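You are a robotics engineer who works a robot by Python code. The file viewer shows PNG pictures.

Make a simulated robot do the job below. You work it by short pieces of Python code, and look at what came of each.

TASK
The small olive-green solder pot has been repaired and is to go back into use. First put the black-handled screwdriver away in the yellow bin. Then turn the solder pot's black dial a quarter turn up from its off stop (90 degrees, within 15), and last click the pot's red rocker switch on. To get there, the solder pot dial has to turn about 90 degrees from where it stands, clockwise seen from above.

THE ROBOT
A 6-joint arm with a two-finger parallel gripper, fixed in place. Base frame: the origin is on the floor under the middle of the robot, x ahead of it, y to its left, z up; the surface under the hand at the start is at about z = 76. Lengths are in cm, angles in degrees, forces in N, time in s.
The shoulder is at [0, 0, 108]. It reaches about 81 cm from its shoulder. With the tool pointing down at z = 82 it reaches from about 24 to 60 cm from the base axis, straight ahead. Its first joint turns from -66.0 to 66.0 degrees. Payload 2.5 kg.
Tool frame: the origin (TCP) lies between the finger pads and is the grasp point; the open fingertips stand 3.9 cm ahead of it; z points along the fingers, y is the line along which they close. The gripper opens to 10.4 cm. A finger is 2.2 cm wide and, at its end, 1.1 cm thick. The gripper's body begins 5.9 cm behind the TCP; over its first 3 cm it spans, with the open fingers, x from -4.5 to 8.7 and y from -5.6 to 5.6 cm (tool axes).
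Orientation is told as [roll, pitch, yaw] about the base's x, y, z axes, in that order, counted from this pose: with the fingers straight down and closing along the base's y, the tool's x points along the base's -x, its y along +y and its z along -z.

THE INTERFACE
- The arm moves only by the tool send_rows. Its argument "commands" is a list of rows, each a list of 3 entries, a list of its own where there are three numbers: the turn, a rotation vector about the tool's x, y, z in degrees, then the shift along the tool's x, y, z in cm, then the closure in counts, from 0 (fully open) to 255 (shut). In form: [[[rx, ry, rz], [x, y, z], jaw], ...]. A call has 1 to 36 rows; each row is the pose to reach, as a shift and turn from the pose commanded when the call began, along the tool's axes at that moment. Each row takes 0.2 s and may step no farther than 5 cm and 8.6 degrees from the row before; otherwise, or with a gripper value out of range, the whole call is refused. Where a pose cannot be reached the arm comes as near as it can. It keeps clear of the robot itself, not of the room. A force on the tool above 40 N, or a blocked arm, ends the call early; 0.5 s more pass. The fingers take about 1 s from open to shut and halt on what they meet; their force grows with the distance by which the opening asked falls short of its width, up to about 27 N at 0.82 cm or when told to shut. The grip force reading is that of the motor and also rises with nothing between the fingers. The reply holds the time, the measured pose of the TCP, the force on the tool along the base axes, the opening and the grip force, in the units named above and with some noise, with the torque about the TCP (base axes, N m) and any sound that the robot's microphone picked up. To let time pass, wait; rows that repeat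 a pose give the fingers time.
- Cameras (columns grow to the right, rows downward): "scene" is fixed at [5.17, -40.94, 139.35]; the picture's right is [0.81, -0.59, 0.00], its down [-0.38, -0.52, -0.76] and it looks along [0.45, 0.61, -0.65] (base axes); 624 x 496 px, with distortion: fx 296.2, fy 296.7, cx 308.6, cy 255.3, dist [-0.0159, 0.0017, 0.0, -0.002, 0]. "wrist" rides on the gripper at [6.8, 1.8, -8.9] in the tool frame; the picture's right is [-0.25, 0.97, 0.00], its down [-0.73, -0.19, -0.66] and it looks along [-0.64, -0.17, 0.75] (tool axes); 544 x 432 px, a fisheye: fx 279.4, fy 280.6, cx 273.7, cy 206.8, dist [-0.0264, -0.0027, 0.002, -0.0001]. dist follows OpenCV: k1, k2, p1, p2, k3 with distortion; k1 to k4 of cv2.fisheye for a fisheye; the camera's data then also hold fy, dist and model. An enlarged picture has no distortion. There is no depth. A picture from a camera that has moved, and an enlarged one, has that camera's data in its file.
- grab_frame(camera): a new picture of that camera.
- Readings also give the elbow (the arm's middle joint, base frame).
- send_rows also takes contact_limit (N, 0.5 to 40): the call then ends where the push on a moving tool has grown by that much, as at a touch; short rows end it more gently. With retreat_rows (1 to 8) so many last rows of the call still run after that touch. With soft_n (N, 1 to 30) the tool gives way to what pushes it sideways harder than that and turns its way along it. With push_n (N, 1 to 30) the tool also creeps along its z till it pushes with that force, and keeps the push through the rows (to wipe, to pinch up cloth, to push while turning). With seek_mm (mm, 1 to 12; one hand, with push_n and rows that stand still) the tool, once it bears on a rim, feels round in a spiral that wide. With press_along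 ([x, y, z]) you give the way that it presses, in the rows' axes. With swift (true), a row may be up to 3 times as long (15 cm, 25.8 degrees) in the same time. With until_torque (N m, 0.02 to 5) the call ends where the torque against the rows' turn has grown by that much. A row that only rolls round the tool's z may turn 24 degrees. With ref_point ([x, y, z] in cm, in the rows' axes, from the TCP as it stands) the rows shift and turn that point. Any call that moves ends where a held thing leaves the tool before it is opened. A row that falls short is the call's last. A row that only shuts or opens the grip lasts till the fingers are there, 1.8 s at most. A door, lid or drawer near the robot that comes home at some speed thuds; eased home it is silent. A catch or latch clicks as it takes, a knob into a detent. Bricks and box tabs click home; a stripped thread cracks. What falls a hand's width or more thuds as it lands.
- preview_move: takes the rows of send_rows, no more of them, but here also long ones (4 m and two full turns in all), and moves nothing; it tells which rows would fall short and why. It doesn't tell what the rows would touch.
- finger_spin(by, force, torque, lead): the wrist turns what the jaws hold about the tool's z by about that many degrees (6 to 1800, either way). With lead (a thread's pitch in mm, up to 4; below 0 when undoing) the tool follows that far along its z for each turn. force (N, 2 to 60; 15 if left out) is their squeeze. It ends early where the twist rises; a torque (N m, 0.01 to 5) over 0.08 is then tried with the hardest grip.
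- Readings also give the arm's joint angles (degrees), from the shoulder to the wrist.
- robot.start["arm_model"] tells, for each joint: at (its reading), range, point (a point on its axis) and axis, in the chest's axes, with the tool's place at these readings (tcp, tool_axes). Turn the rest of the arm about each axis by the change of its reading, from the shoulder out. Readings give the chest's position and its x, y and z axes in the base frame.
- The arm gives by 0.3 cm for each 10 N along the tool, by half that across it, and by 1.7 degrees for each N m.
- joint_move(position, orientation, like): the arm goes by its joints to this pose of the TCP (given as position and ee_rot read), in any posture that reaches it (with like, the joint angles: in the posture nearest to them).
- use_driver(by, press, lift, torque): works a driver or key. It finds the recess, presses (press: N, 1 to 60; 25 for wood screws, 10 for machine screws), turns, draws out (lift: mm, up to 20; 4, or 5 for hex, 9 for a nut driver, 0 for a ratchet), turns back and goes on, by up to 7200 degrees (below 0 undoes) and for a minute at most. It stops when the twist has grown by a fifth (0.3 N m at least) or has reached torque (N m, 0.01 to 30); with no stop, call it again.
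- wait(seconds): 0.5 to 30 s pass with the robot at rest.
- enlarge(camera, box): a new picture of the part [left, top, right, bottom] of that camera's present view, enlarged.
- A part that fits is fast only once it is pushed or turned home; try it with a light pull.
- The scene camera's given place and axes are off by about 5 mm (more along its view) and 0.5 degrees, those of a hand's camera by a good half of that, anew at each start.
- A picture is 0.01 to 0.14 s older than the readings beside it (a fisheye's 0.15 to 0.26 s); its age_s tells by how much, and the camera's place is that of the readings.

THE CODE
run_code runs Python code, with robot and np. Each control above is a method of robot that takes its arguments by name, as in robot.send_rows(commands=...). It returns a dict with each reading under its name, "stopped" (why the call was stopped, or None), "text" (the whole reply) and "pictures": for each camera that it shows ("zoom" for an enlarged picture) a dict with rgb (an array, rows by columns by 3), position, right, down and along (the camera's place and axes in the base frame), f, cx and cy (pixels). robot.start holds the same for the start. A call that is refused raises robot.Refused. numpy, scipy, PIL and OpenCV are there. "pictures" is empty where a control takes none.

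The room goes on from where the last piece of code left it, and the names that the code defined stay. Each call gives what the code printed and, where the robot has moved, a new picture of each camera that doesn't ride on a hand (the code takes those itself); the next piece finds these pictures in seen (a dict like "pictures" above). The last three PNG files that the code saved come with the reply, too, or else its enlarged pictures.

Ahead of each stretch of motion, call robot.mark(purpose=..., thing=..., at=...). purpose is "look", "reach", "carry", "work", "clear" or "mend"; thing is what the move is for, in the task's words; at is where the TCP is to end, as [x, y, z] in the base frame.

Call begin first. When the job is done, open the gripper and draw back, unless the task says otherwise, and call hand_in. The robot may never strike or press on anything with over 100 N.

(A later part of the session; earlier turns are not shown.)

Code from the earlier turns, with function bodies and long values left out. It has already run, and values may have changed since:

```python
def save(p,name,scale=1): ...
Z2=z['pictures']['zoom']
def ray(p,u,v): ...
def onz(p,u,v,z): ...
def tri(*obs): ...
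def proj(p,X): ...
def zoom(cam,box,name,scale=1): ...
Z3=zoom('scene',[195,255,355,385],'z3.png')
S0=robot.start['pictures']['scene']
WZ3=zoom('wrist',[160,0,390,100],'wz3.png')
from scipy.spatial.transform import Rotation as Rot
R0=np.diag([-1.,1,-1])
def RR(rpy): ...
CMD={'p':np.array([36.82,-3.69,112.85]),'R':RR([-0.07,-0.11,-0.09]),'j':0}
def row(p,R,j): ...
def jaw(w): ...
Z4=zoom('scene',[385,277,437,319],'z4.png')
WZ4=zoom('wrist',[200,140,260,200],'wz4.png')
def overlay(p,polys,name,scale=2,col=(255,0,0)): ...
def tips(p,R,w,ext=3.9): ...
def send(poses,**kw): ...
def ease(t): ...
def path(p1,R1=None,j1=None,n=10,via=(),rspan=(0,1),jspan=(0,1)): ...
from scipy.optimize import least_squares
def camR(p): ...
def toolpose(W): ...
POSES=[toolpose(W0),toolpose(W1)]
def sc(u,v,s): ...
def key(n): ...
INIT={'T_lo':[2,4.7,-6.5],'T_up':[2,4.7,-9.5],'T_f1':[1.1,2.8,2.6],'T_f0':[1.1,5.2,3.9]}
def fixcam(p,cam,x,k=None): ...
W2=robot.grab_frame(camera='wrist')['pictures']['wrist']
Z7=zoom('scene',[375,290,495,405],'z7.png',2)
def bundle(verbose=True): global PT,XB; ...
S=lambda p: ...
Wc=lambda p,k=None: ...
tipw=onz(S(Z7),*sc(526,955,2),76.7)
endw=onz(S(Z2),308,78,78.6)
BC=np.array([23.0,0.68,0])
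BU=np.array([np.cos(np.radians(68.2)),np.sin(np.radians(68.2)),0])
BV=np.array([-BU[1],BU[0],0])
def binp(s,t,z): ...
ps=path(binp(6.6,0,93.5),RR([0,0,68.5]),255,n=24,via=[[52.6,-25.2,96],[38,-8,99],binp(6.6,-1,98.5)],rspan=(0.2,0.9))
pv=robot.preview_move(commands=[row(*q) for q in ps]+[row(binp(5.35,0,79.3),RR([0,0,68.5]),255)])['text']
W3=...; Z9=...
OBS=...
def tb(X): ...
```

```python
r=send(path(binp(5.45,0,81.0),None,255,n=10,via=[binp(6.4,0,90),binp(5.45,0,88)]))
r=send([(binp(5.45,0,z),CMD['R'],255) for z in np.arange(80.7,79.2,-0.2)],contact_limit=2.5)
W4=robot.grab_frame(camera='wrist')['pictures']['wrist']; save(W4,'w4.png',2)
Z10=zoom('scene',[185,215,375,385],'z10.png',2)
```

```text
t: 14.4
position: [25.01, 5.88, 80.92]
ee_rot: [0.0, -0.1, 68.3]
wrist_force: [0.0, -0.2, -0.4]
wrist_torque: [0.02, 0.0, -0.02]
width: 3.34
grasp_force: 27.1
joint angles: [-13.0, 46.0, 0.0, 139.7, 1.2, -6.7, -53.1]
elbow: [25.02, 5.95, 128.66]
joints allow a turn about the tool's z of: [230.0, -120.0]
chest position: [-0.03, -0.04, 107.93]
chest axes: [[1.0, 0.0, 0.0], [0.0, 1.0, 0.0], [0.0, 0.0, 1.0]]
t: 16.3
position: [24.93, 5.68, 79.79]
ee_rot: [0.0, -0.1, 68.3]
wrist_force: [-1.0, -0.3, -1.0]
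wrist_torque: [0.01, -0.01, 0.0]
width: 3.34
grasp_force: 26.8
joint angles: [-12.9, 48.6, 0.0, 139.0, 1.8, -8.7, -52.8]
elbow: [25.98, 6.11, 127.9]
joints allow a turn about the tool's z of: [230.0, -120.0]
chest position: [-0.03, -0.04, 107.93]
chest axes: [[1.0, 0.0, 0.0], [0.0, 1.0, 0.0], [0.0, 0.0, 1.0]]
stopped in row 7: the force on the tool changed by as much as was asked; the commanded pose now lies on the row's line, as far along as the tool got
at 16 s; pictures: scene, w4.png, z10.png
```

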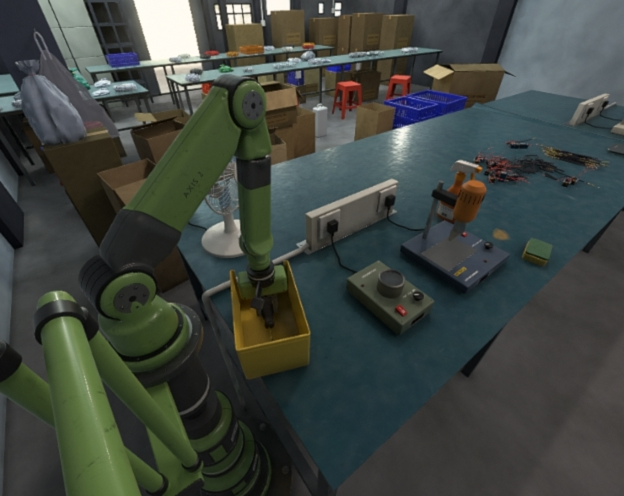

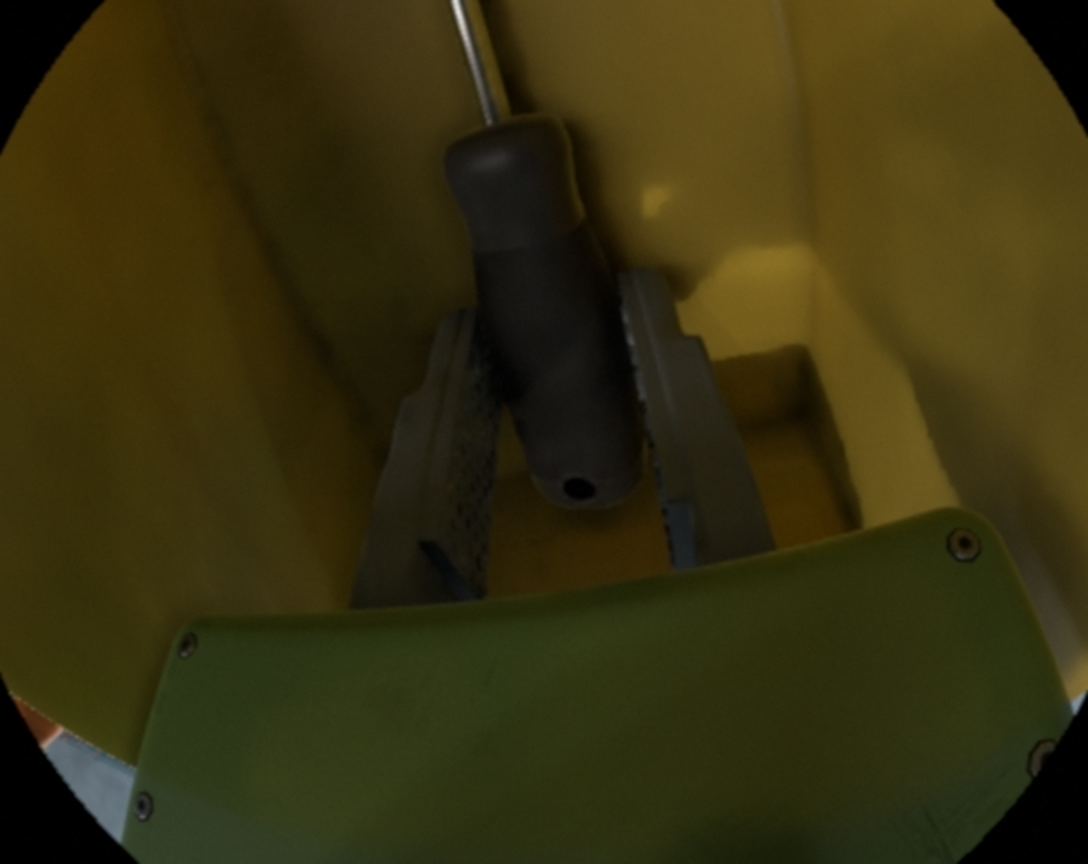

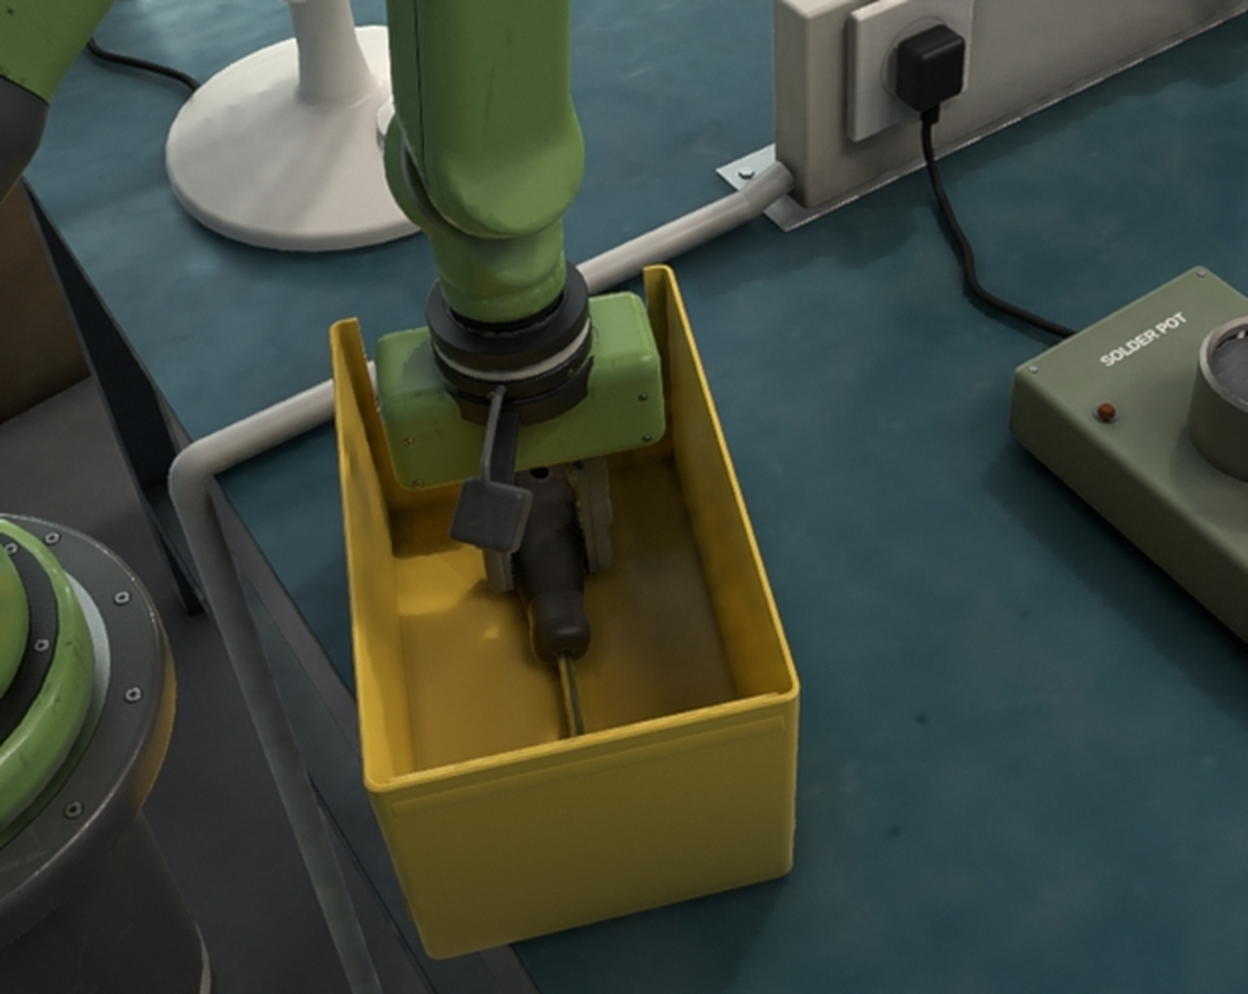

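```python
CMD['p']=binp(5.45,0,79.85); CMD['R']=RR([0,0,68.5])
robot.mark(purpose='clear',thing='black-handled screwdriver',at=binp(5.45,0,93).round(1).tolist())
j=jaw(4.4)
first=[(CMD['p'].copy(),CMD['R'],j)]
CMD['j']=j
ps=path(binp(5.3,-0.8,93.5),None,j,n=8,via=[binp(5.45,0,89)])
r=send(first+ps)
W5=robot.grab_frame(camera='wrist')['pictures']['wrist']; save(W5,'w5.png',2)
if r['stopped'] is None and r['width']>4:
    robot.mark(purpose='reach',thing="solder pot's black dial",at=[57.05,-16.9,84.15])
    r=send(path([57.03,-16.92,89.0],RR([0,0,68.5]),j,n=16,via=[[40,-5,98],[56.5,-16.6,96]]))
    W6=robot.grab_frame(camera='wrist')['pictures']['wrist']
    WC=zoom('wrist',[190,40,400,220],'wc.png',2)
    Z11=zoom('scene',[370,220,490,340],'z11.png',2)
```

```text
t: 18.9
position: [25.59, 5.37, 93.56]
ee_rot: [0.0, -0.1, 68.3]
wrist_force: [0.0, -0.2, 0.1]
wrist_torque: [0.03, 0.0, -0.02]
width: 4.37
grasp_force: 0.1
joint angles: [-11.5, 19.1, 0.0, 138.5, -6.4, 25.9, -63.5]
elbow: [13.04, 2.9, 138.38]
joints allow a turn about the tool's z of: [230.0, -110.0]
chest position: [-0.03, -0.04, 107.93]
chest axes: [[1.0, 0.0, 0.0], [0.0, 1.0, 0.0], [0.0, 0.0, 1.0]]
t: 22.4
position: [56.94, -16.98, 88.83]
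ee_rot: [0.0, -0.1, 68.3]
wrist_force: [0.5, 0.1, 0.0]
wrist_torque: [-0.03, -0.03, 0.01]
width: 4.37
grasp_force: 0.0
joint angles: [16.5, 75.7, 0.0, 28.1, -26.9, 91.0, -111.8]
elbow: [31.29, -9.24, 113.72]
joints allow a turn about the tool's z of: [280.0, -60.0]
chest position: [-0.03, -0.04, 107.93]
chest axes: [[1.0, 0.0, 0.0], [0.0, 1.0, 0.0], [0.0, 0.0, 1.0]]
at 22 s; pictures: scene, w5.png, wc.png, z11.png
```

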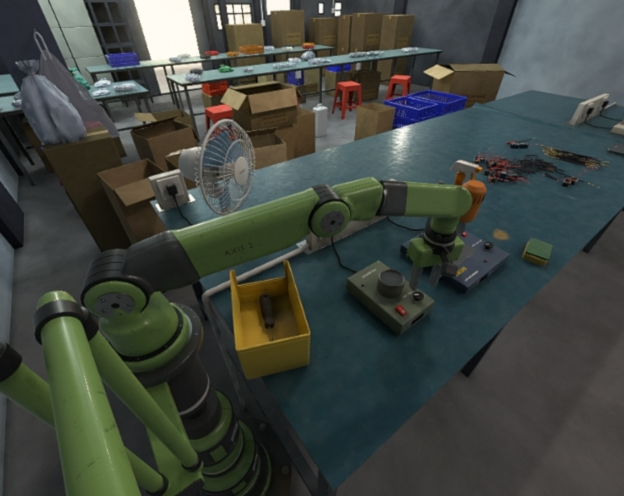

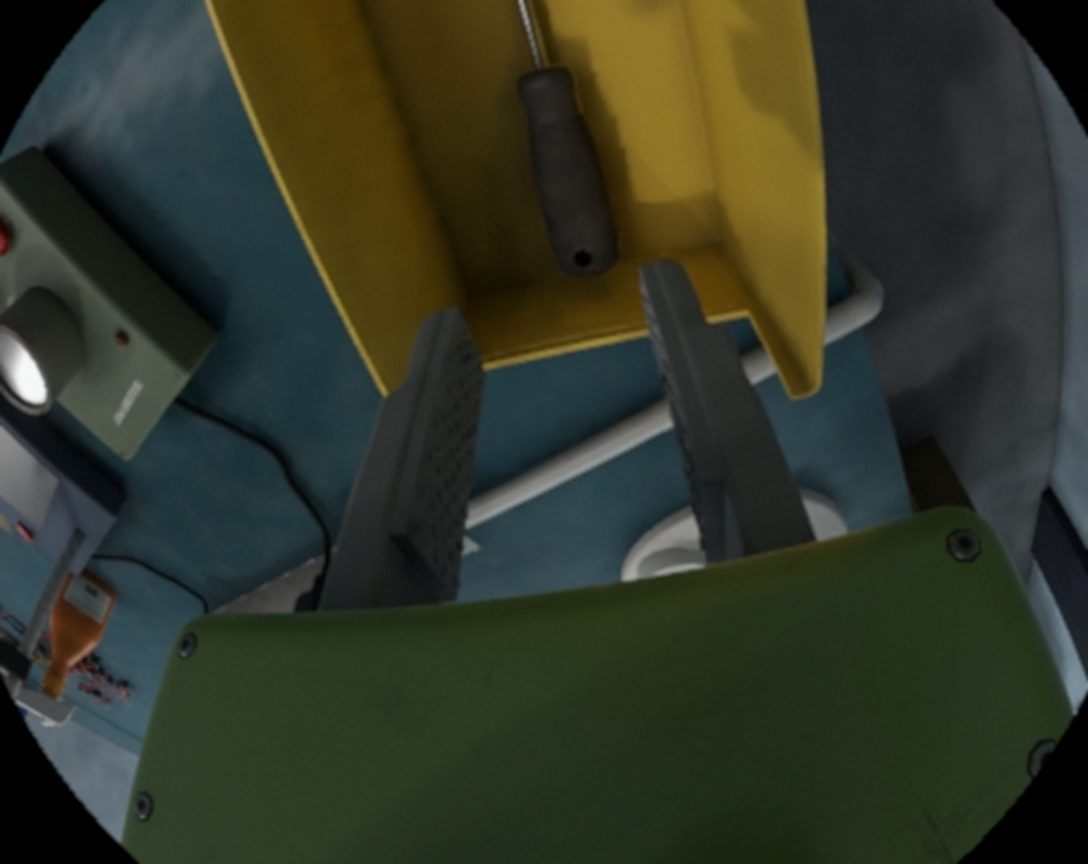

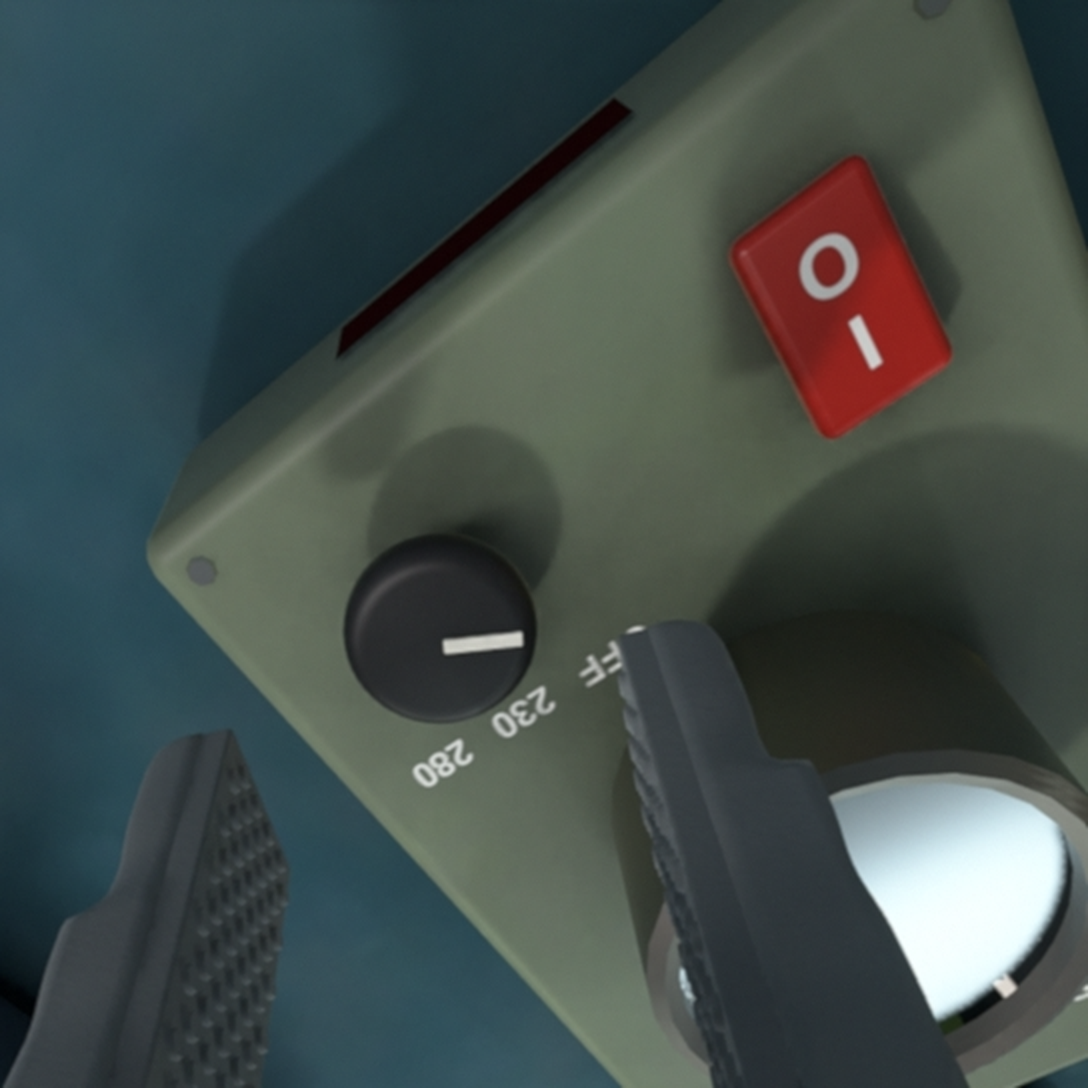

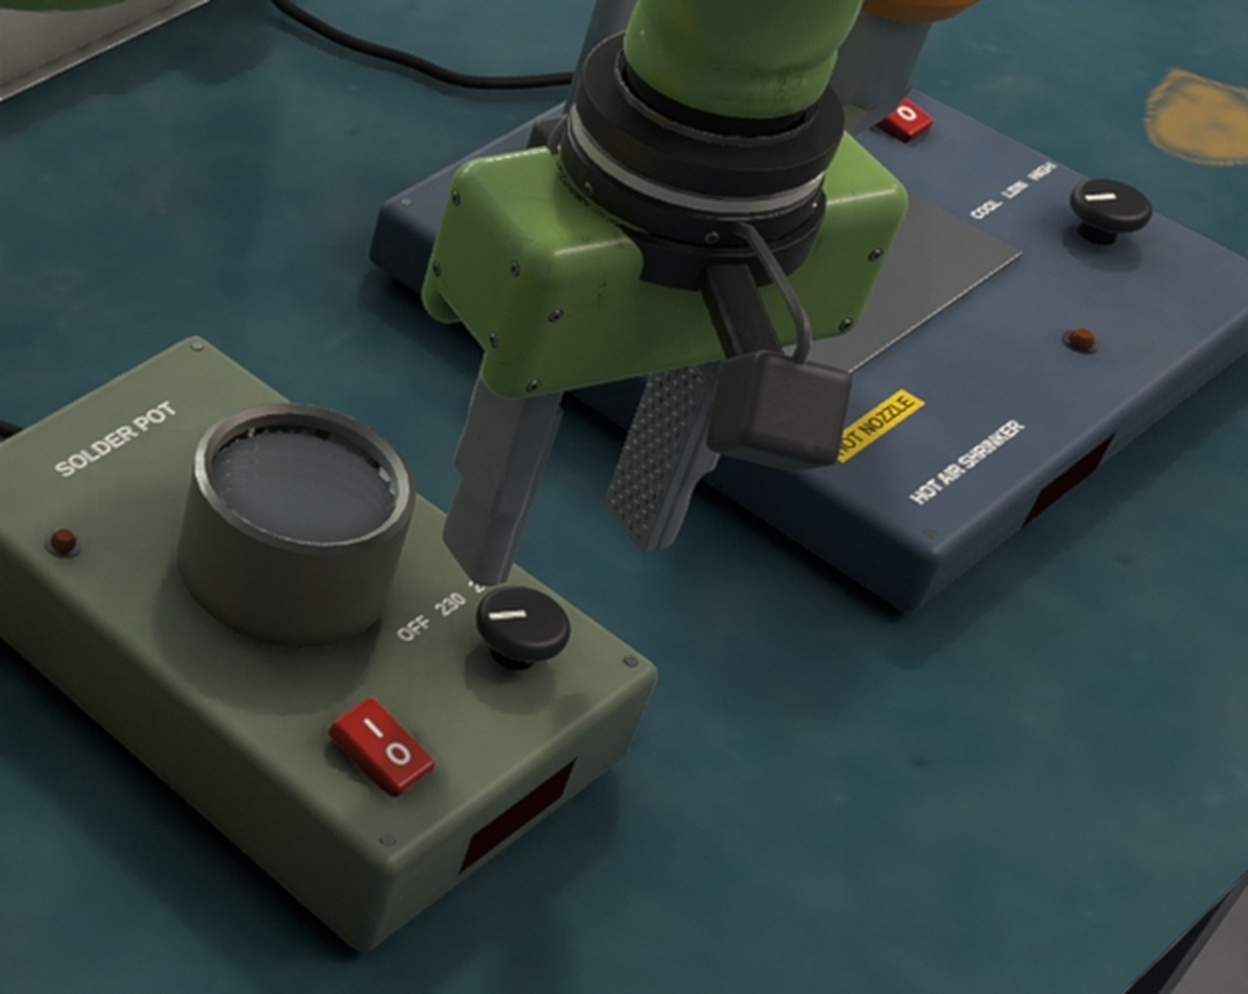

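```python
POSES.append(toolpose(W6)); k=4
OBS+=[('T_lo+','s',k,Z11,sc(533,385,2)),('T_lo-','s',k,Z11,sc(846,325,2)),('T_up+','s',k,Z11,sc(556,315,2)),('T_up-','s',k,Z11,sc(875,255,2)),
('s1','w',k,WC,sc(931,3,2)),('s2','w',k,WC,sc(202,571,2)),('O','w',k,WC,sc(829,267,2)),('I','w',k,WC,sc(865,342,2)),('dial','w',k,WC,sc(443,647,2)),
('ptr','w',k,WC,sc(523,638.5,2)),('ptr','s',0,Z4,(350,208.5)),('ptr','w',0,WZ4,(314,402)),
('T_f3-','w',k,WC,sc(232,730,2)),('T_f3+','w',k,WC,sc(620,636,2)),('B_f3-','w',k,WC,sc(291,870,2)),('T_f3-','s',k,Z11,sc(644,553,2)),('B_f3-','s',k,Z11,sc(606,503,2))]
bundle()
print(POSES[k][0], Rot.from_matrix(POSES[k][1]@R0.T).as_euler('xyz',degrees=True), XB[12+6*k:].round(2))
WCf=Wc(WC,k)
d=onz(WCf,*sc(523,638.5,2),PT['dial'][2])-onz(WCf,*sc(443,647,2),PT['dial'][2]); A0=np.degrees(np.arctan2(d[1],d[0])); print('pointer',A0)
def circ(P):
    P=np.array(P)[:,:2]; A=np.c_[2*P,np.ones(len(P))]; c=np.linalg.lstsq(A,(P**2).sum(1),rcond=None)[0]; return c[:2].round(2),np.sqrt(c[2]+c[0]**2+c[1]**2).round(2)
for z in (82.2,82.4,82.6):
    print(z,circ([onz(WCf,*sc(*uv,2),z) for uv in [(344,628),(441,533),(537,628),(440,724)]]),circ([onz(S(Z4),*uv,z) for uv in [(330,210),(385,164),(466,228),(410,274)]]))
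print('pot',circ([onz(S(Z11),*sc(*uv,2),85.0) for uv in [(193,468),(285,404),(415,490),(325,556)]]))
print('rocker',[onz(WCf,*sc(u,v,2),z).round(2) for u,v,z in [(728,253,81.4),(862,151,81.4),(956,358,82.05),(830,442,82.05)]])
```

```text
cost 38.78907498364718 scene [ 0.12  0.1  -0.3  -0.36 -0.3   0.32] wrist [-0.28  0.03 -0.48  0.4  -0.21 -0.05]
FLlip [21.68 13.77 88.21] [0.07 0.24 0.27]
FLlow [21.68 13.57 82.71] [0.07 0.19 0.26]
FRlip [33.27  9.05 88.41] [0.07 0.09 0.15]
I [ 50.58 -16.65  81.9 ] [0.04 0.04 0.08]
O [ 50.58 -17.63  81.66] [0.04 0.04 0.08]
T_f0 [1.04 5.26 3.89] [0.02 0.03 0.04]
T_f1 [1.04 2.85 2.97] [0.02 0.03 0.08]
T_f2 [1.04 1.79 2.63] [0.02 0.03 0.09]
T_f3 [1.04 2.26 2.74] [0.02 0.03 0.08]
T_lo [ 2.35  4.69 -6.8 ] [0.04 0.01 0.07]
T_up [ 2.35  4.7  -9.27] [0.04 0.01 0.07]
dial [ 57.08 -16.81  82.8 ] [0.06 0.05 0.11]
hole [ 55.85 -23.74  79.2 ] [0.08 0.05 0.14]
ptr [ 56.08 -16.27  82.86] [0.05 0.05 0.11]
s1 [ 48.43 -19.2   80.95] [0.04 0.04 0.08]
s2 [ 59.78 -19.24  80.96] [0.07 0.05 0.12]
s3 [48.42 -0.85 80.92] [0.06 0.07 0.09]
s4 [59.83 -0.78 80.84] [0.08 0.08 0.11]
tip [ 39.86 -33.85  76.57] [0.07 0.06 0.13]
[]
[ 57.08034685 -16.90199872  88.97890549] [ 0.0914216  -0.11706495 68.31340548] [-6.000e-02 -1.100e-01 -1.000e-02 -1.200e-01  7.000e-02  5.000e-02
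  2.168e+01  1.377e+01  8.821e+01  2.168e+01  1.357e+01  8.271e+01
  3.327e+01  9.050e+00  8.841e+01  5.058e+01 -1.665e+01  8.190e+01
  5.058e+01 -1.763e+01  8.166e+01  1.040e+00  5.260e+00  3.890e+00
  1.040e+00  2.850e+00  2.970e+00  1.040e+00  1.790e+00  2.630e+00
  1.040e+00  2.260e+00  2.740e+00  2.350e+00  4.690e+00 -6.800e+00
  2.350e+00  4.700e+00 -9.270e+00  5.708e+01 -1.681e+01  8.280e+01
  5.585e+01 -2.374e+01  7.920e+01  5.608e+01 -1.627e+01  8.286e+01
  4.843e+01 -1.920e+01  8.095e+01  5.978e+01 -1.924e+01  8.096e+01
  4.842e+01 -8.500e-01  8.092e+01  5.983e+01 -7.800e-01  8.084e+01
  3.986e+01 -3.385e+01  7.657e+01]
pointer 150.0997588346468
82.2 (array([ 57.15, -16.75]), np.float64(1.45)) (array([ 57.26, -16.78]), np.float64(1.51))
82.4 (array([ 57.09, -16.83]), np.float64(1.43)) (array([ 57.07, -16.87]), np.float64(1.5))
82.6 (array([ 57.04, -16.91]), np.float64(1.41)) (array([ 56.89, -16.95]), np.float64(1.5))
pot (array([54.11, -9.98]), np.float64(3.39))
rocker [array([ 51.49, -18.43,  81.4 ]), array([ 49.72, -18.44,  81.4 ]), array([ 49.74, -15.84,  82.05]), array([ 51.45, -15.83,  82.05])]
at 22 s; pictures: none, as the robot has not moved
```

```python
print(robot.preview_move(commands=[row([57.1,-16.8,84.15],RR([0,0,y]),100) for y in (68.5,45,20,0,-25)])['text'])
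ps=path([57.1,-16.8,84.15],None,None,n=6)
ps+=[(ps[-1][0],ps[-1][1],jaw(2.15))]
r=send(ps)
W7=robot.grab_frame(camera='wrist')['pictures']['wrist']
WD=zoom('wrist',[190,70,400,250],'wd.png',2)
Z12=zoom('scene',[370,240,470,340],'z12.png',2)
```

```text
every row is in reach
t: 25.2
position: [57.03, -16.65, 84.18]
ee_rot: [0.2, -0.1, 68.6]
wrist_force: [-2.5, 1.6, -0.2]
wrist_torque: [0.12, 0.12, -0.04]
width: 2.76
grasp_force: 16.1
joint angles: [16.3, 80.5, 0.0, 27.3, -24.9, 85.9, -109.9]
elbow: [31.61, -9.38, 110.41]
joints allow a turn about the tool's z of: [280.0, -60.0]
chest position: [-0.03, -0.04, 107.93]
chest axes: [[1.0, 0.0, 0.0], [0.0, 1.0, 0.0], [0.0, 0.0, 1.0]]
at 25 s; pictures: scene, wd.png, z12.png
```

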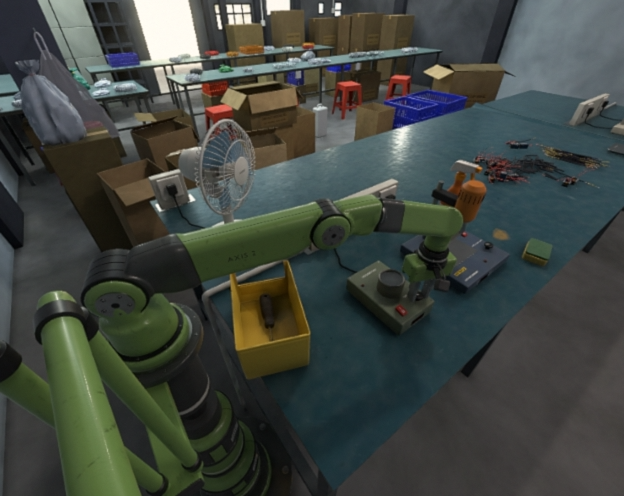

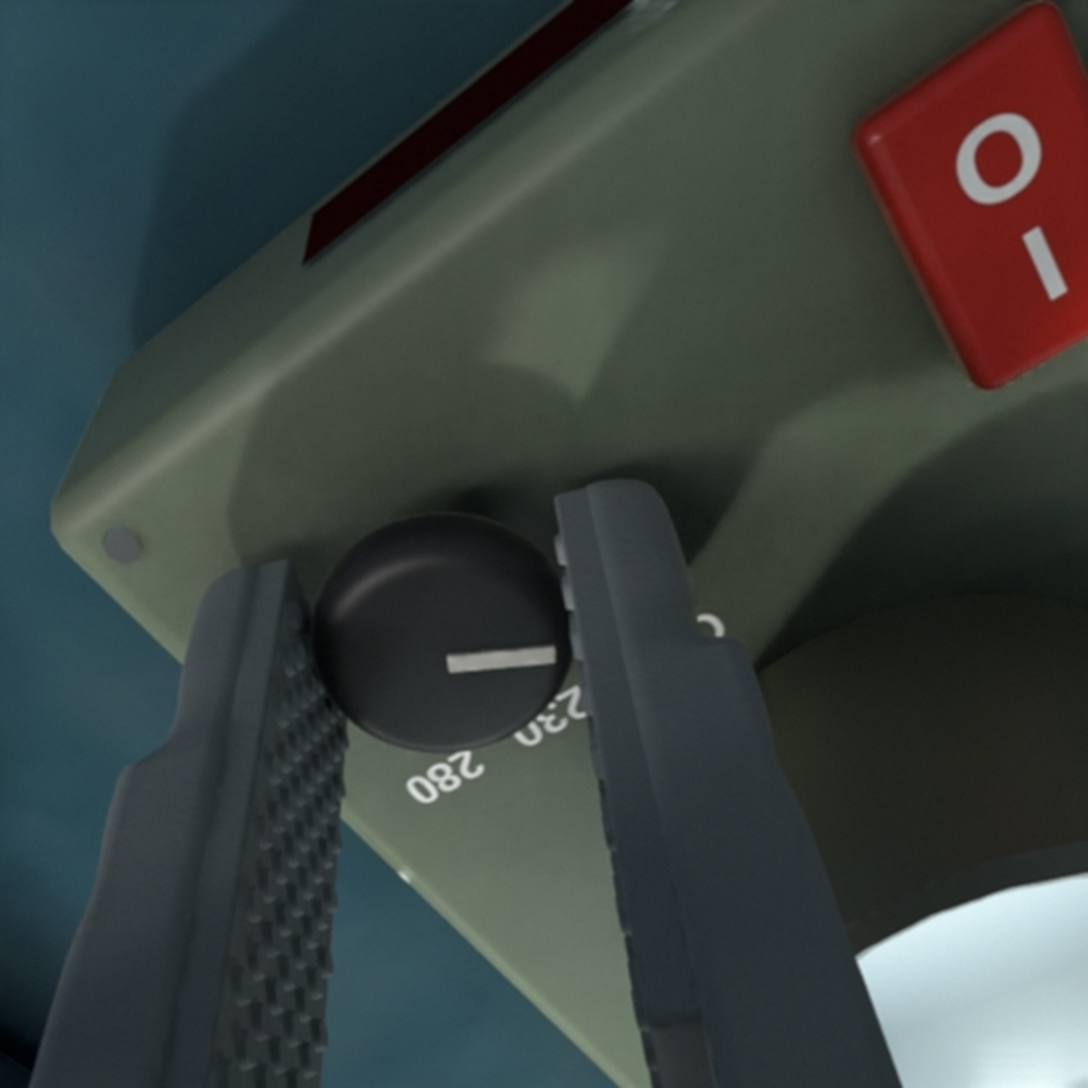

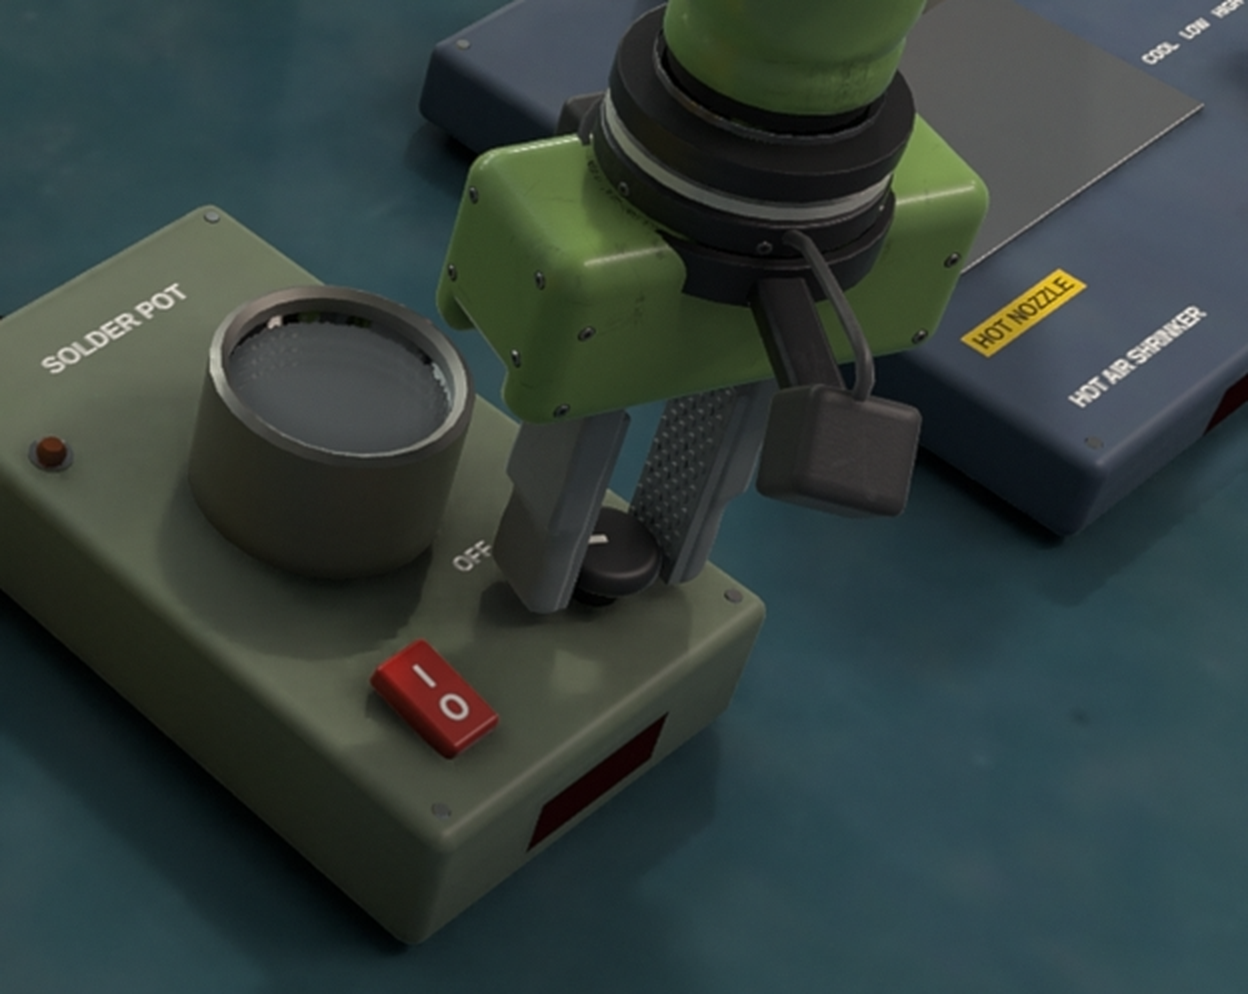

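```python
tp,tR=toolpose(WD); X=onz(Wc(WD),*sc(447,664,2),82.8); loc=tR.T@(X-tp); print('dial',X.round(2),'in tool',loc.round(2))
if np.abs(loc[:2]).max()<0.25:
    robot.mark(purpose='work',thing="solder pot's black dial",at=[57.05,-16.78,84.15])
    r=send(path([57.05,-16.78,84.15],RR([0,0,-22.0]),None,n=17),until_torque=0.3)
    WE=zoom('wrist',[190,70,400,250],'we.png',2)
    Z13=zoom('scene',[370,240,470,340],'z13.png',2)
```

```text
dial [ 57.02 -16.62  82.8 ] in tool [0.   0.02 1.41]
t: 28.9
position: [57.07, -16.89, 84.24]
ee_rot: [0.1, -0.4, -22.0]
wrist_force: [5.5, -0.9, -0.7]
wrist_torque: [0.01, -0.03, 0.03]
width: 2.76
grasp_force: 15.9
joint angles: [16.5, 79.7, 0.0, 29.2, -24.1, 83.9, -18.7]
elbow: [31.64, -9.39, 110.91]
joints allow a turn about the tool's z of: [190.0, -150.0]
chest position: [-0.02, -0.04, 107.93]
chest axes: [[1.0, 0.0, -0.0001], [0.0, 1.0, 0.0], [0.0001, 0.0, 1.0]]
at 29 s; pictures: scene, we.png, z13.png
```

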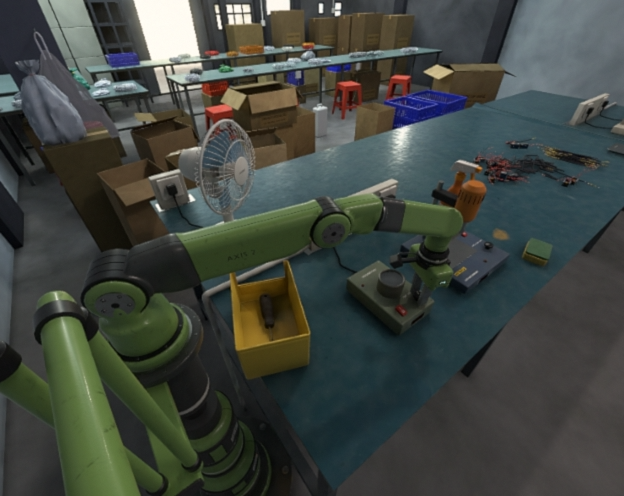

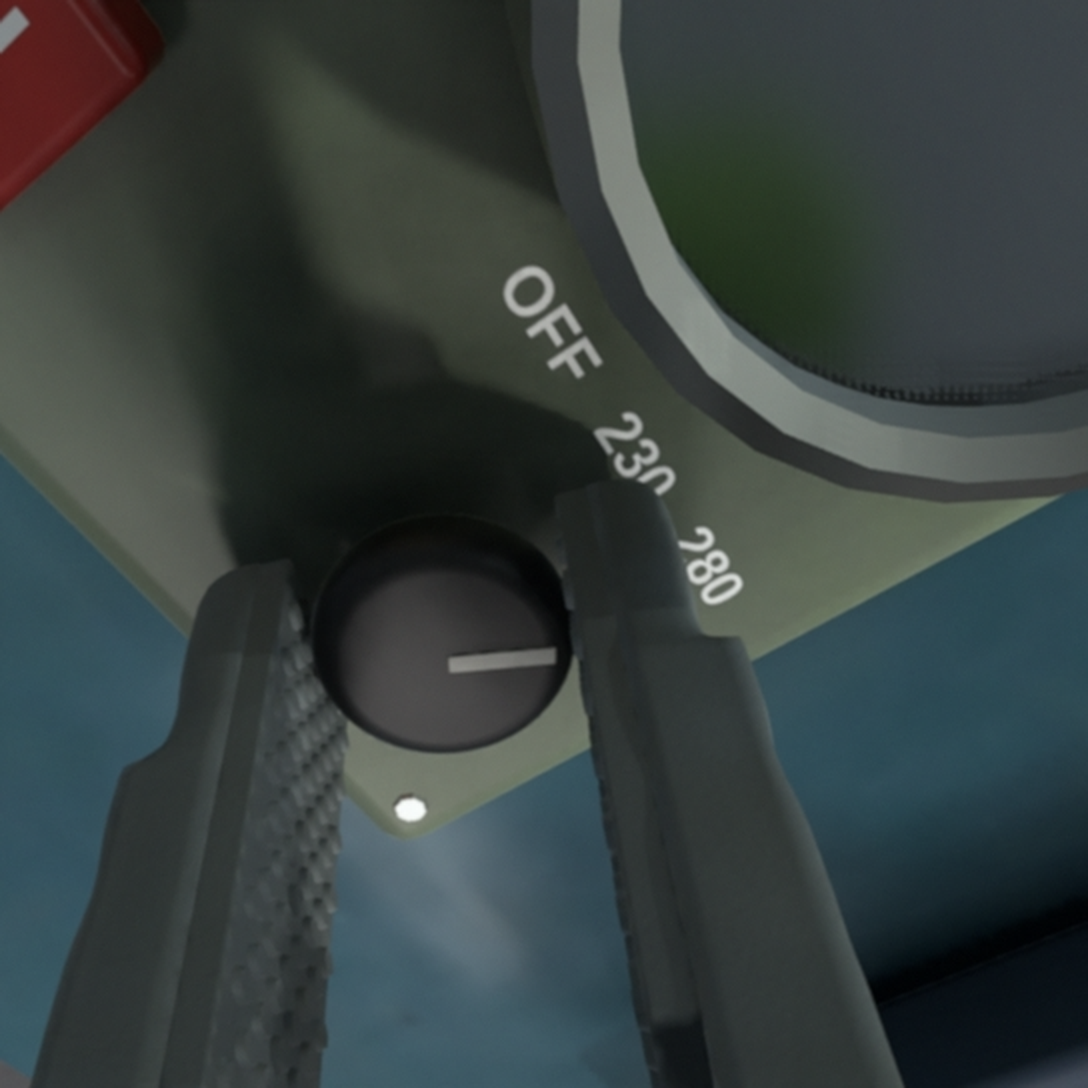

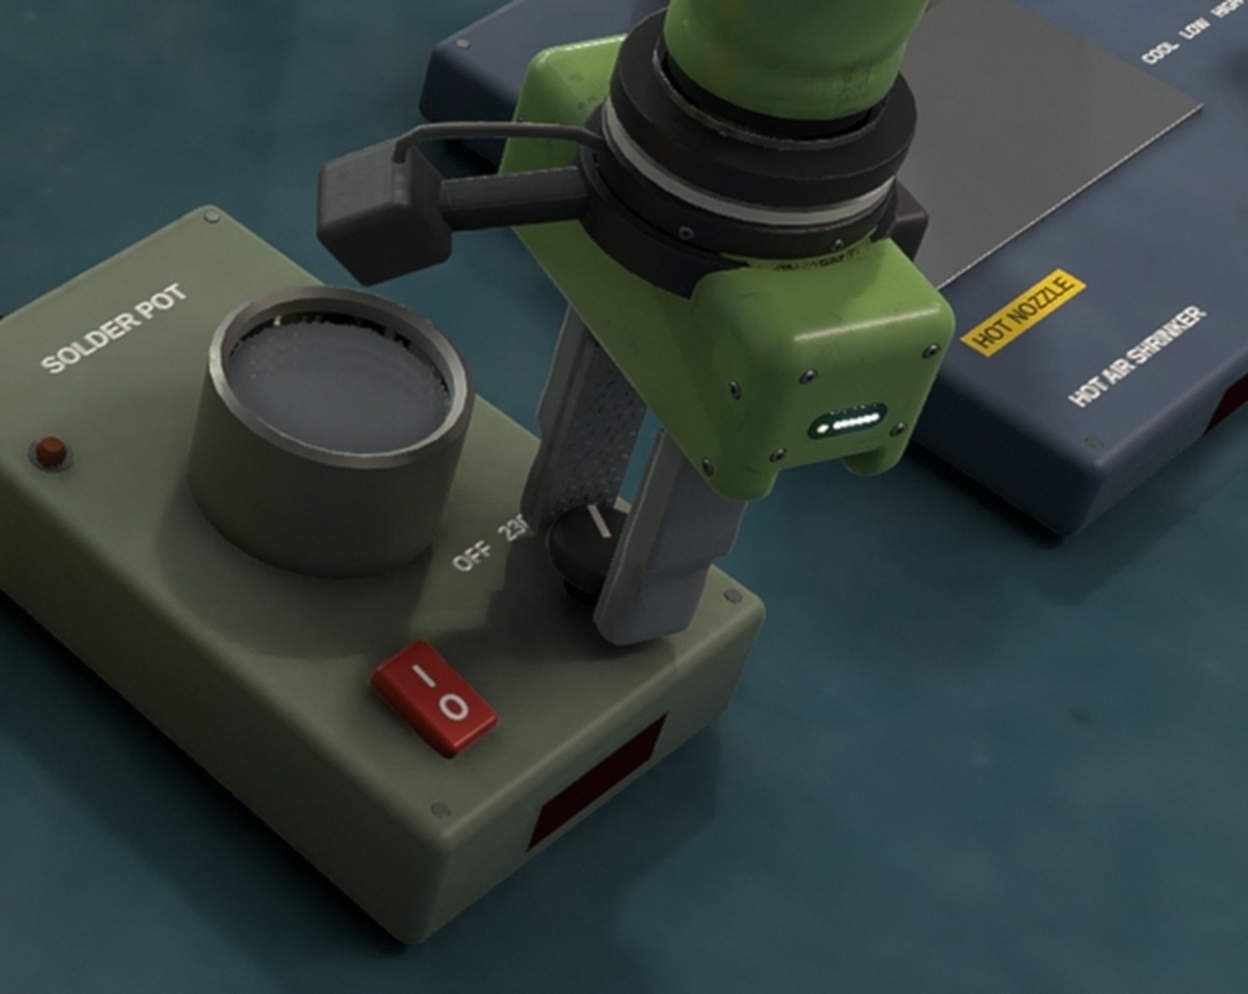

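```python
d=onz(Wc(WE),*sc(555,656,2),82.8)-onz(Wc(WE),*sc(449,665,2),82.8); print('pointer',np.degrees(np.arctan2(d[1],d[0])))
j=jaw(3.9)
robot.mark(purpose='clear',thing="solder pot's black dial",at=[57.05,-16.78,84.15])
r=send([(CMD['p'].copy(),CMD['R'],j)])
ps=path([50.6,-15.8,85.6],RR([0,0,0]),255,n=15,via=[[57.1,-16.85,89.3],[50.8,-16.3,89.3]],rspan=(0.3,0.9),jspan=(0.34,0.7))
for q in ps: print(q[0].round(1),round(q[2]),end=' | ')
if r['width']>3.5:
    robot.mark(purpose='reach',thing="pot's red rocker switch",at=[50.6,-15.8,84.1])
    r=send(ps)
    W8=robot.grab_frame(camera='wrist')['pictures']['wrist']
    WF=zoom('wrist',[190,70,400,250],'wf.png',2)
    Z14=zoom('scene',[365,255,445,335],'z14.png',2)
```

```text
pointer 59.28821351025094
t: 29.8
position: [57.07, -16.88, 84.24]
ee_rot: [0.0, -0.3, -22.1]
wrist_force: [-0.5, -0.5, -0.9]
mean force: [0.13, -0.02, 0.11]
wrist_torque: [-0.02, -0.01, 0.01]
width: 3.91
grasp_force: 0.0
joint angles: [16.5, 79.8, 0.0, 29.0, -24.2, 84.0, -18.6]
elbow: [31.64, -9.39, 110.91]
joints allow a turn about the tool's z of: [190.0, -150.0]
chest position: [-0.03, -0.04, 107.93]
chest axes: [[1.0, 0.0, 0.0], [0.0, 1.0, 0.0], [0.0, 0.0, 1.0]]
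[ 57.1 -16.8  84.3] 159 | [ 57.  -16.8  84.8] 159 | [ 57.  -16.8  85.4] 159 | [ 56.9 -16.8  86.3] 159 | [ 56.6 -16.8  87.3] 159 | [ 56.1 -16.7  88.4] 175 | [ 55.1 -16.7  89.1] 193 | [ 53.9 -16.6  89.3] 211 | [ 52.7 -16.4  89.1] 228 | [ 51.7 -16.3  88.5] 246 | [ 51.1 -16.1  87.7] 255 | [ 50.8 -16.   86.9] 255 | [ 50.7 -15.9  86.2] 255 | [ 50.6 -15.8  85.8] 255 | [ 50.6 -15.8  85.6] 255 | t: 33.2
position: [50.67, -15.74, 85.92]
ee_rot: [0.1, -0.1, 0.1]
wrist_force: [0.4, 0.2, -0.2]
wrist_torque: [0.0, 0.03, -0.01]
width: 0.0
grasp_force: 26.8
joint angles: [17.2, 61.3, 0.0, 67.5, -16.0, 59.9, -33.3]
elbow: [28.96, -9.13, 121.45]
joints allow a turn about the tool's z of: [200.0, -140.0]
chest position: [-0.03, -0.04, 107.93]
chest axes: [[1.0, 0.0, 0.0], [0.0, 1.0, 0.0], [0.0, 0.0, 1.0]]
at 33 s; pictures: scene, wf.png, z14.png
```

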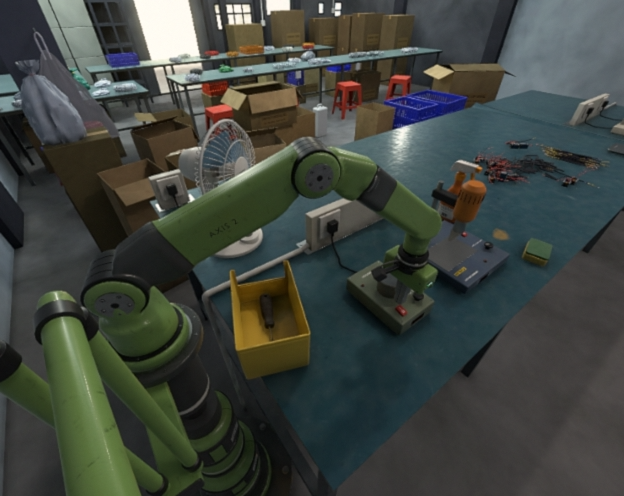

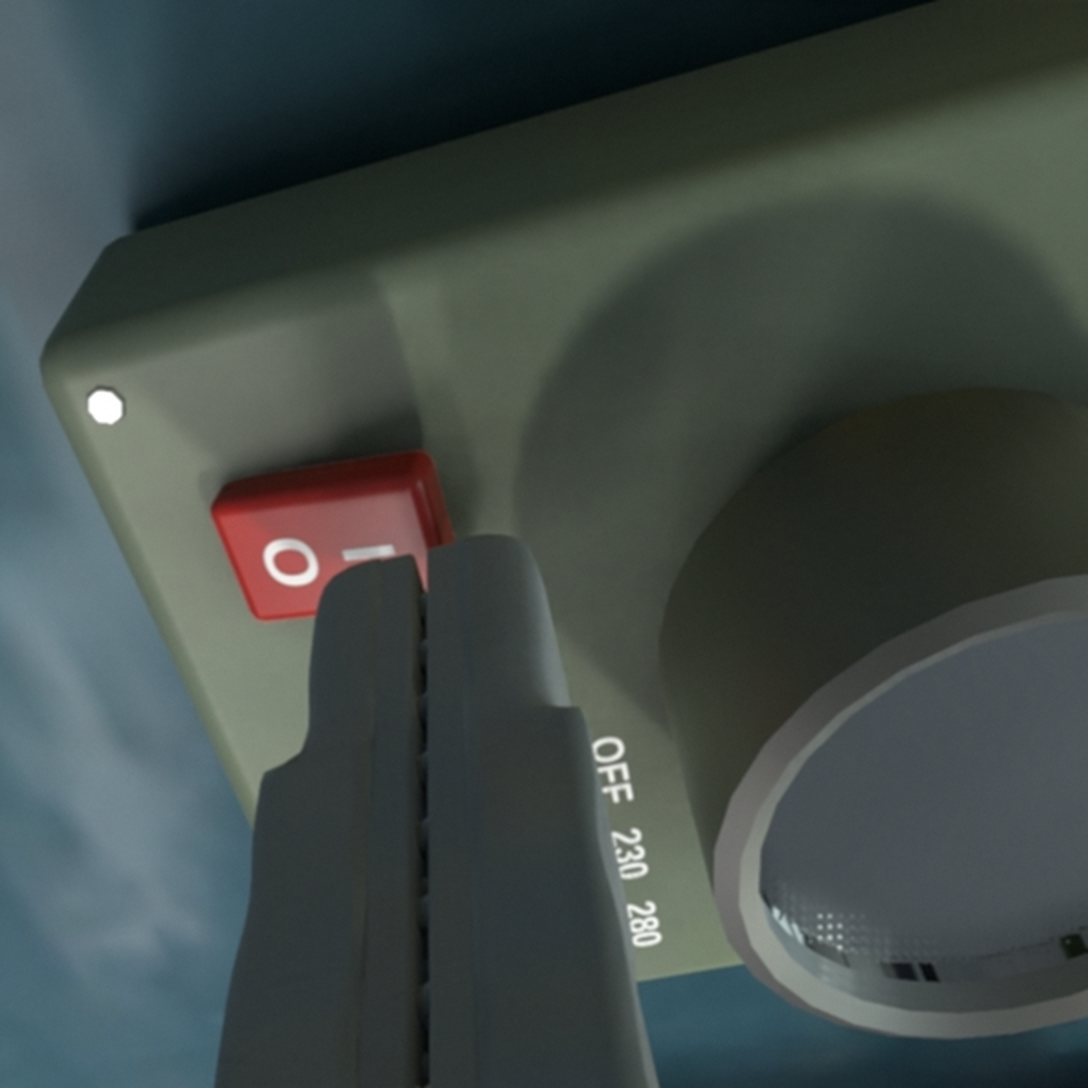

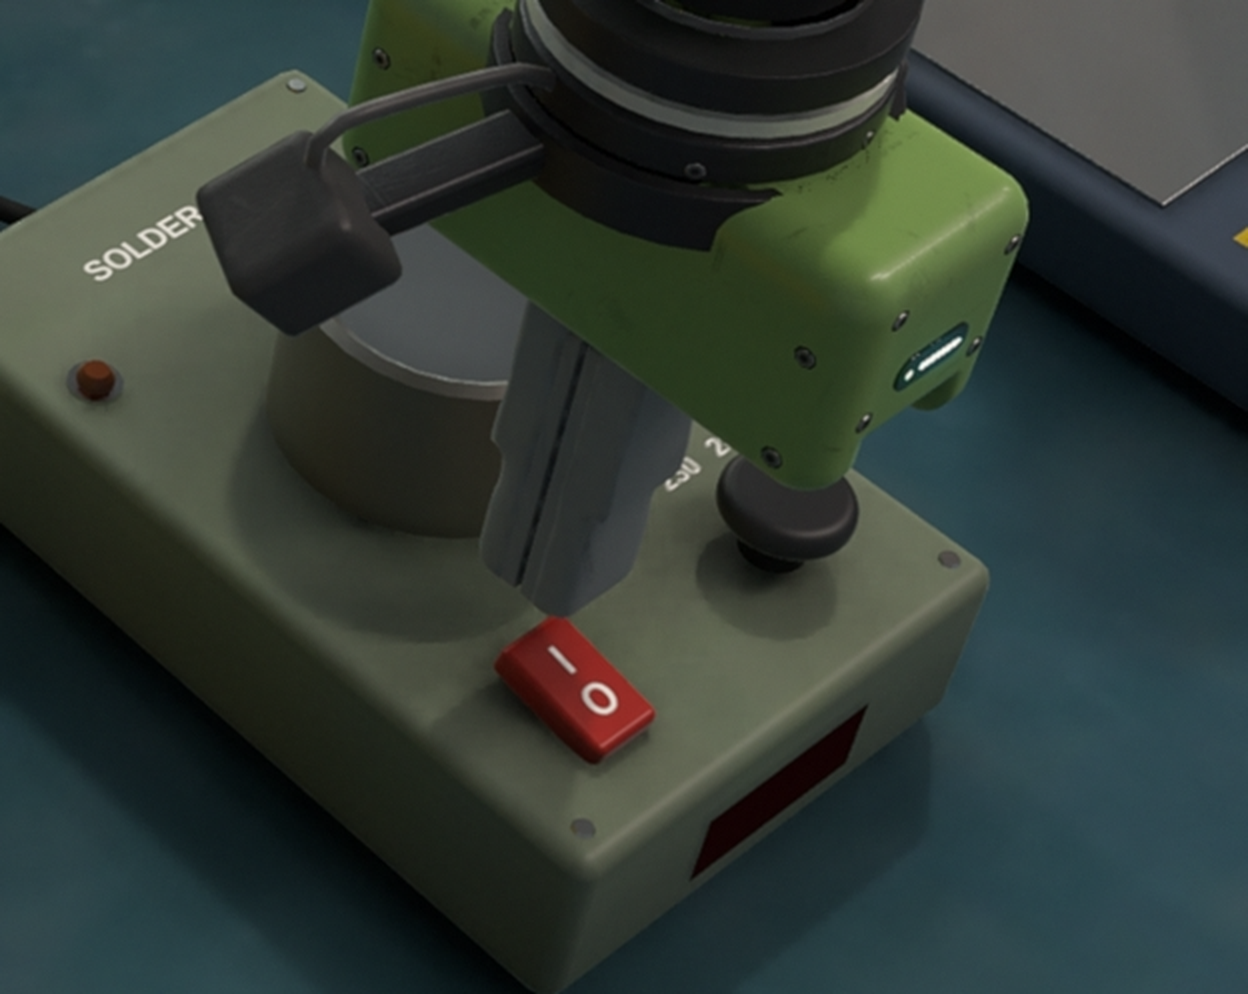

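```python
POSES.append(toolpose(W8)); k=5
OBS+=[('T_lo+','s',k,Z14,sc(360,156,2)),('T_lo-','s',k,Z14,sc(770,457,2)),('T_up+','s',k,Z14,sc(380,58,2)),('T_up-','s',k,Z14,sc(804,357,2)),
('s1','w',k,WF,sc(105,405,2)),('O','w',k,WF,sc(291,562,2)),('I','w',k,WF,sc(368,553,2)),
('T_f4-','w',k,WF,sc(412,554,2)),('T_f4+','w',k,WF,sc(429,550,2)),('T_f4-','s',k,Z14,sc(522,591,2)),('T_f4+','s',k,Z14,sc(515,586,2))]
bundle()
print(POSES[k][0],XB[12+6*k:18+6*k].round(2))
print('tip',tri((Wc(WF,k),*sc(420,552,2)),(S(Z14),*sc(518,588,2))))
print('rocker top corner',tri((Wc(WF,k),*sc(412,489,2)),(S(Z14),*sc(504,657,2))))
```

```text
cost 43.028530842140725 scene [ 0.14  0.08 -0.31 -0.38 -0.32  0.32] wrist [-0.28  0.03 -0.49  0.42 -0.19 -0.06]
FLlip [21.67 13.77 88.2 ] [0.07 0.24 0.27]
FLlow [21.67 13.57 82.71] [0.07 0.19 0.26]
FRlip [33.25  9.04 88.42] [0.07 0.09 0.15]
I [ 50.56 -16.65  81.9 ] [0.04 0.03 0.07]
O [ 50.56 -17.64  81.68] [0.04 0.03 0.07]
T_f0 [1.04 5.26 3.89] [0.02 0.03 0.04]
T_f1 [1.04 2.85 2.97] [0.02 0.03 0.08]
T_f2 [1.04 1.79 2.64] [0.02 0.03 0.09]
T_f3 [1.04 2.26 2.75] [0.02 0.03 0.08]
T_f4 [1.04 0.09 1.98] [0.02 0.03 0.08]
T_lo [ 2.35  4.69 -6.81] [0.04 0.01 0.07]
T_up [ 2.35  4.7  -9.27] [0.04 0.01 0.07]
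dial [ 57.05 -16.82  82.81] [0.05 0.05 0.11]
hole [ 55.83 -23.74  79.21] [0.08 0.05 0.14]
ptr [ 56.06 -16.28  82.87] [0.05 0.05 0.1 ]
s1 [ 48.4  -19.23  81.  ] [0.04 0.03 0.07]
s2 [ 59.76 -19.25  80.97] [0.07 0.05 0.12]
s3 [48.4  -0.86 80.93] [0.06 0.06 0.09]
s4 [59.8  -0.79 80.84] [0.08 0.07 0.1 ]
tip [ 39.84 -33.86  76.6 ] [0.07 0.05 0.12]
[('s1', 'w', 4, [0.7, -2.4]), ('s1', 'w', 5, [1.8, 0.4])]
[ 50.6633131  -15.75124605  85.85170765] [ 0.03  0.01 -0.01  0.01 -0.02 -0.01]
tip (array([ 49.7 , -15.76,  83.82]), [0.02, 0.02])
rocker top corner (array([ 49.86, -15.88,  81.79]), [0.09, 0.09])
at 33 s; pictures: none, as the robot has not moved
```

```python
robot.mark(purpose='work',thing="pot's red rocker switch",at=[50.55,-15.85,83.5])
zs=[85.2,84.75,84.35]+list(np.arange(84.1,82.95,-0.14))
r=send([(np.array([50.53,-15.85,z]),CMD['R'],255) for z in zs],contact_limit=10)
WG=zoom('wrist',[190,70,400,250],'wg.png',2)
Z15=zoom('scene',[365,255,445,335],'z15.png',2)
```

```text
t: 36.1
position: [50.59, -15.84, 83.82]
ee_rot: [0.1, -0.1, 0.1]
wrist_force: [0.3, 0.9, 1.9]
wrist_torque: [-0.03, 0.02, -0.02]
width: 0.0
grasp_force: 26.3
joint angles: [17.4, 63.5, 0.0, 67.5, -15.2, 57.2, -32.7]
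elbow: [29.19, -8.98, 120.42]
joints allow a turn about the tool's z of: [200.0, -140.0]
chest position: [-0.03, -0.04, 107.93]
chest axes: [[1.0, 0.0, 0.0], [0.0, 1.0, 0.0], [0.0, 0.0, 1.0]]
heard: click
stopped in row 12: the force on the tool changed by as much as was asked; the commanded pose now lies on the row's line, as far along as the tool got
at 36 s; pictures: scene, wg.png, z15.png
```

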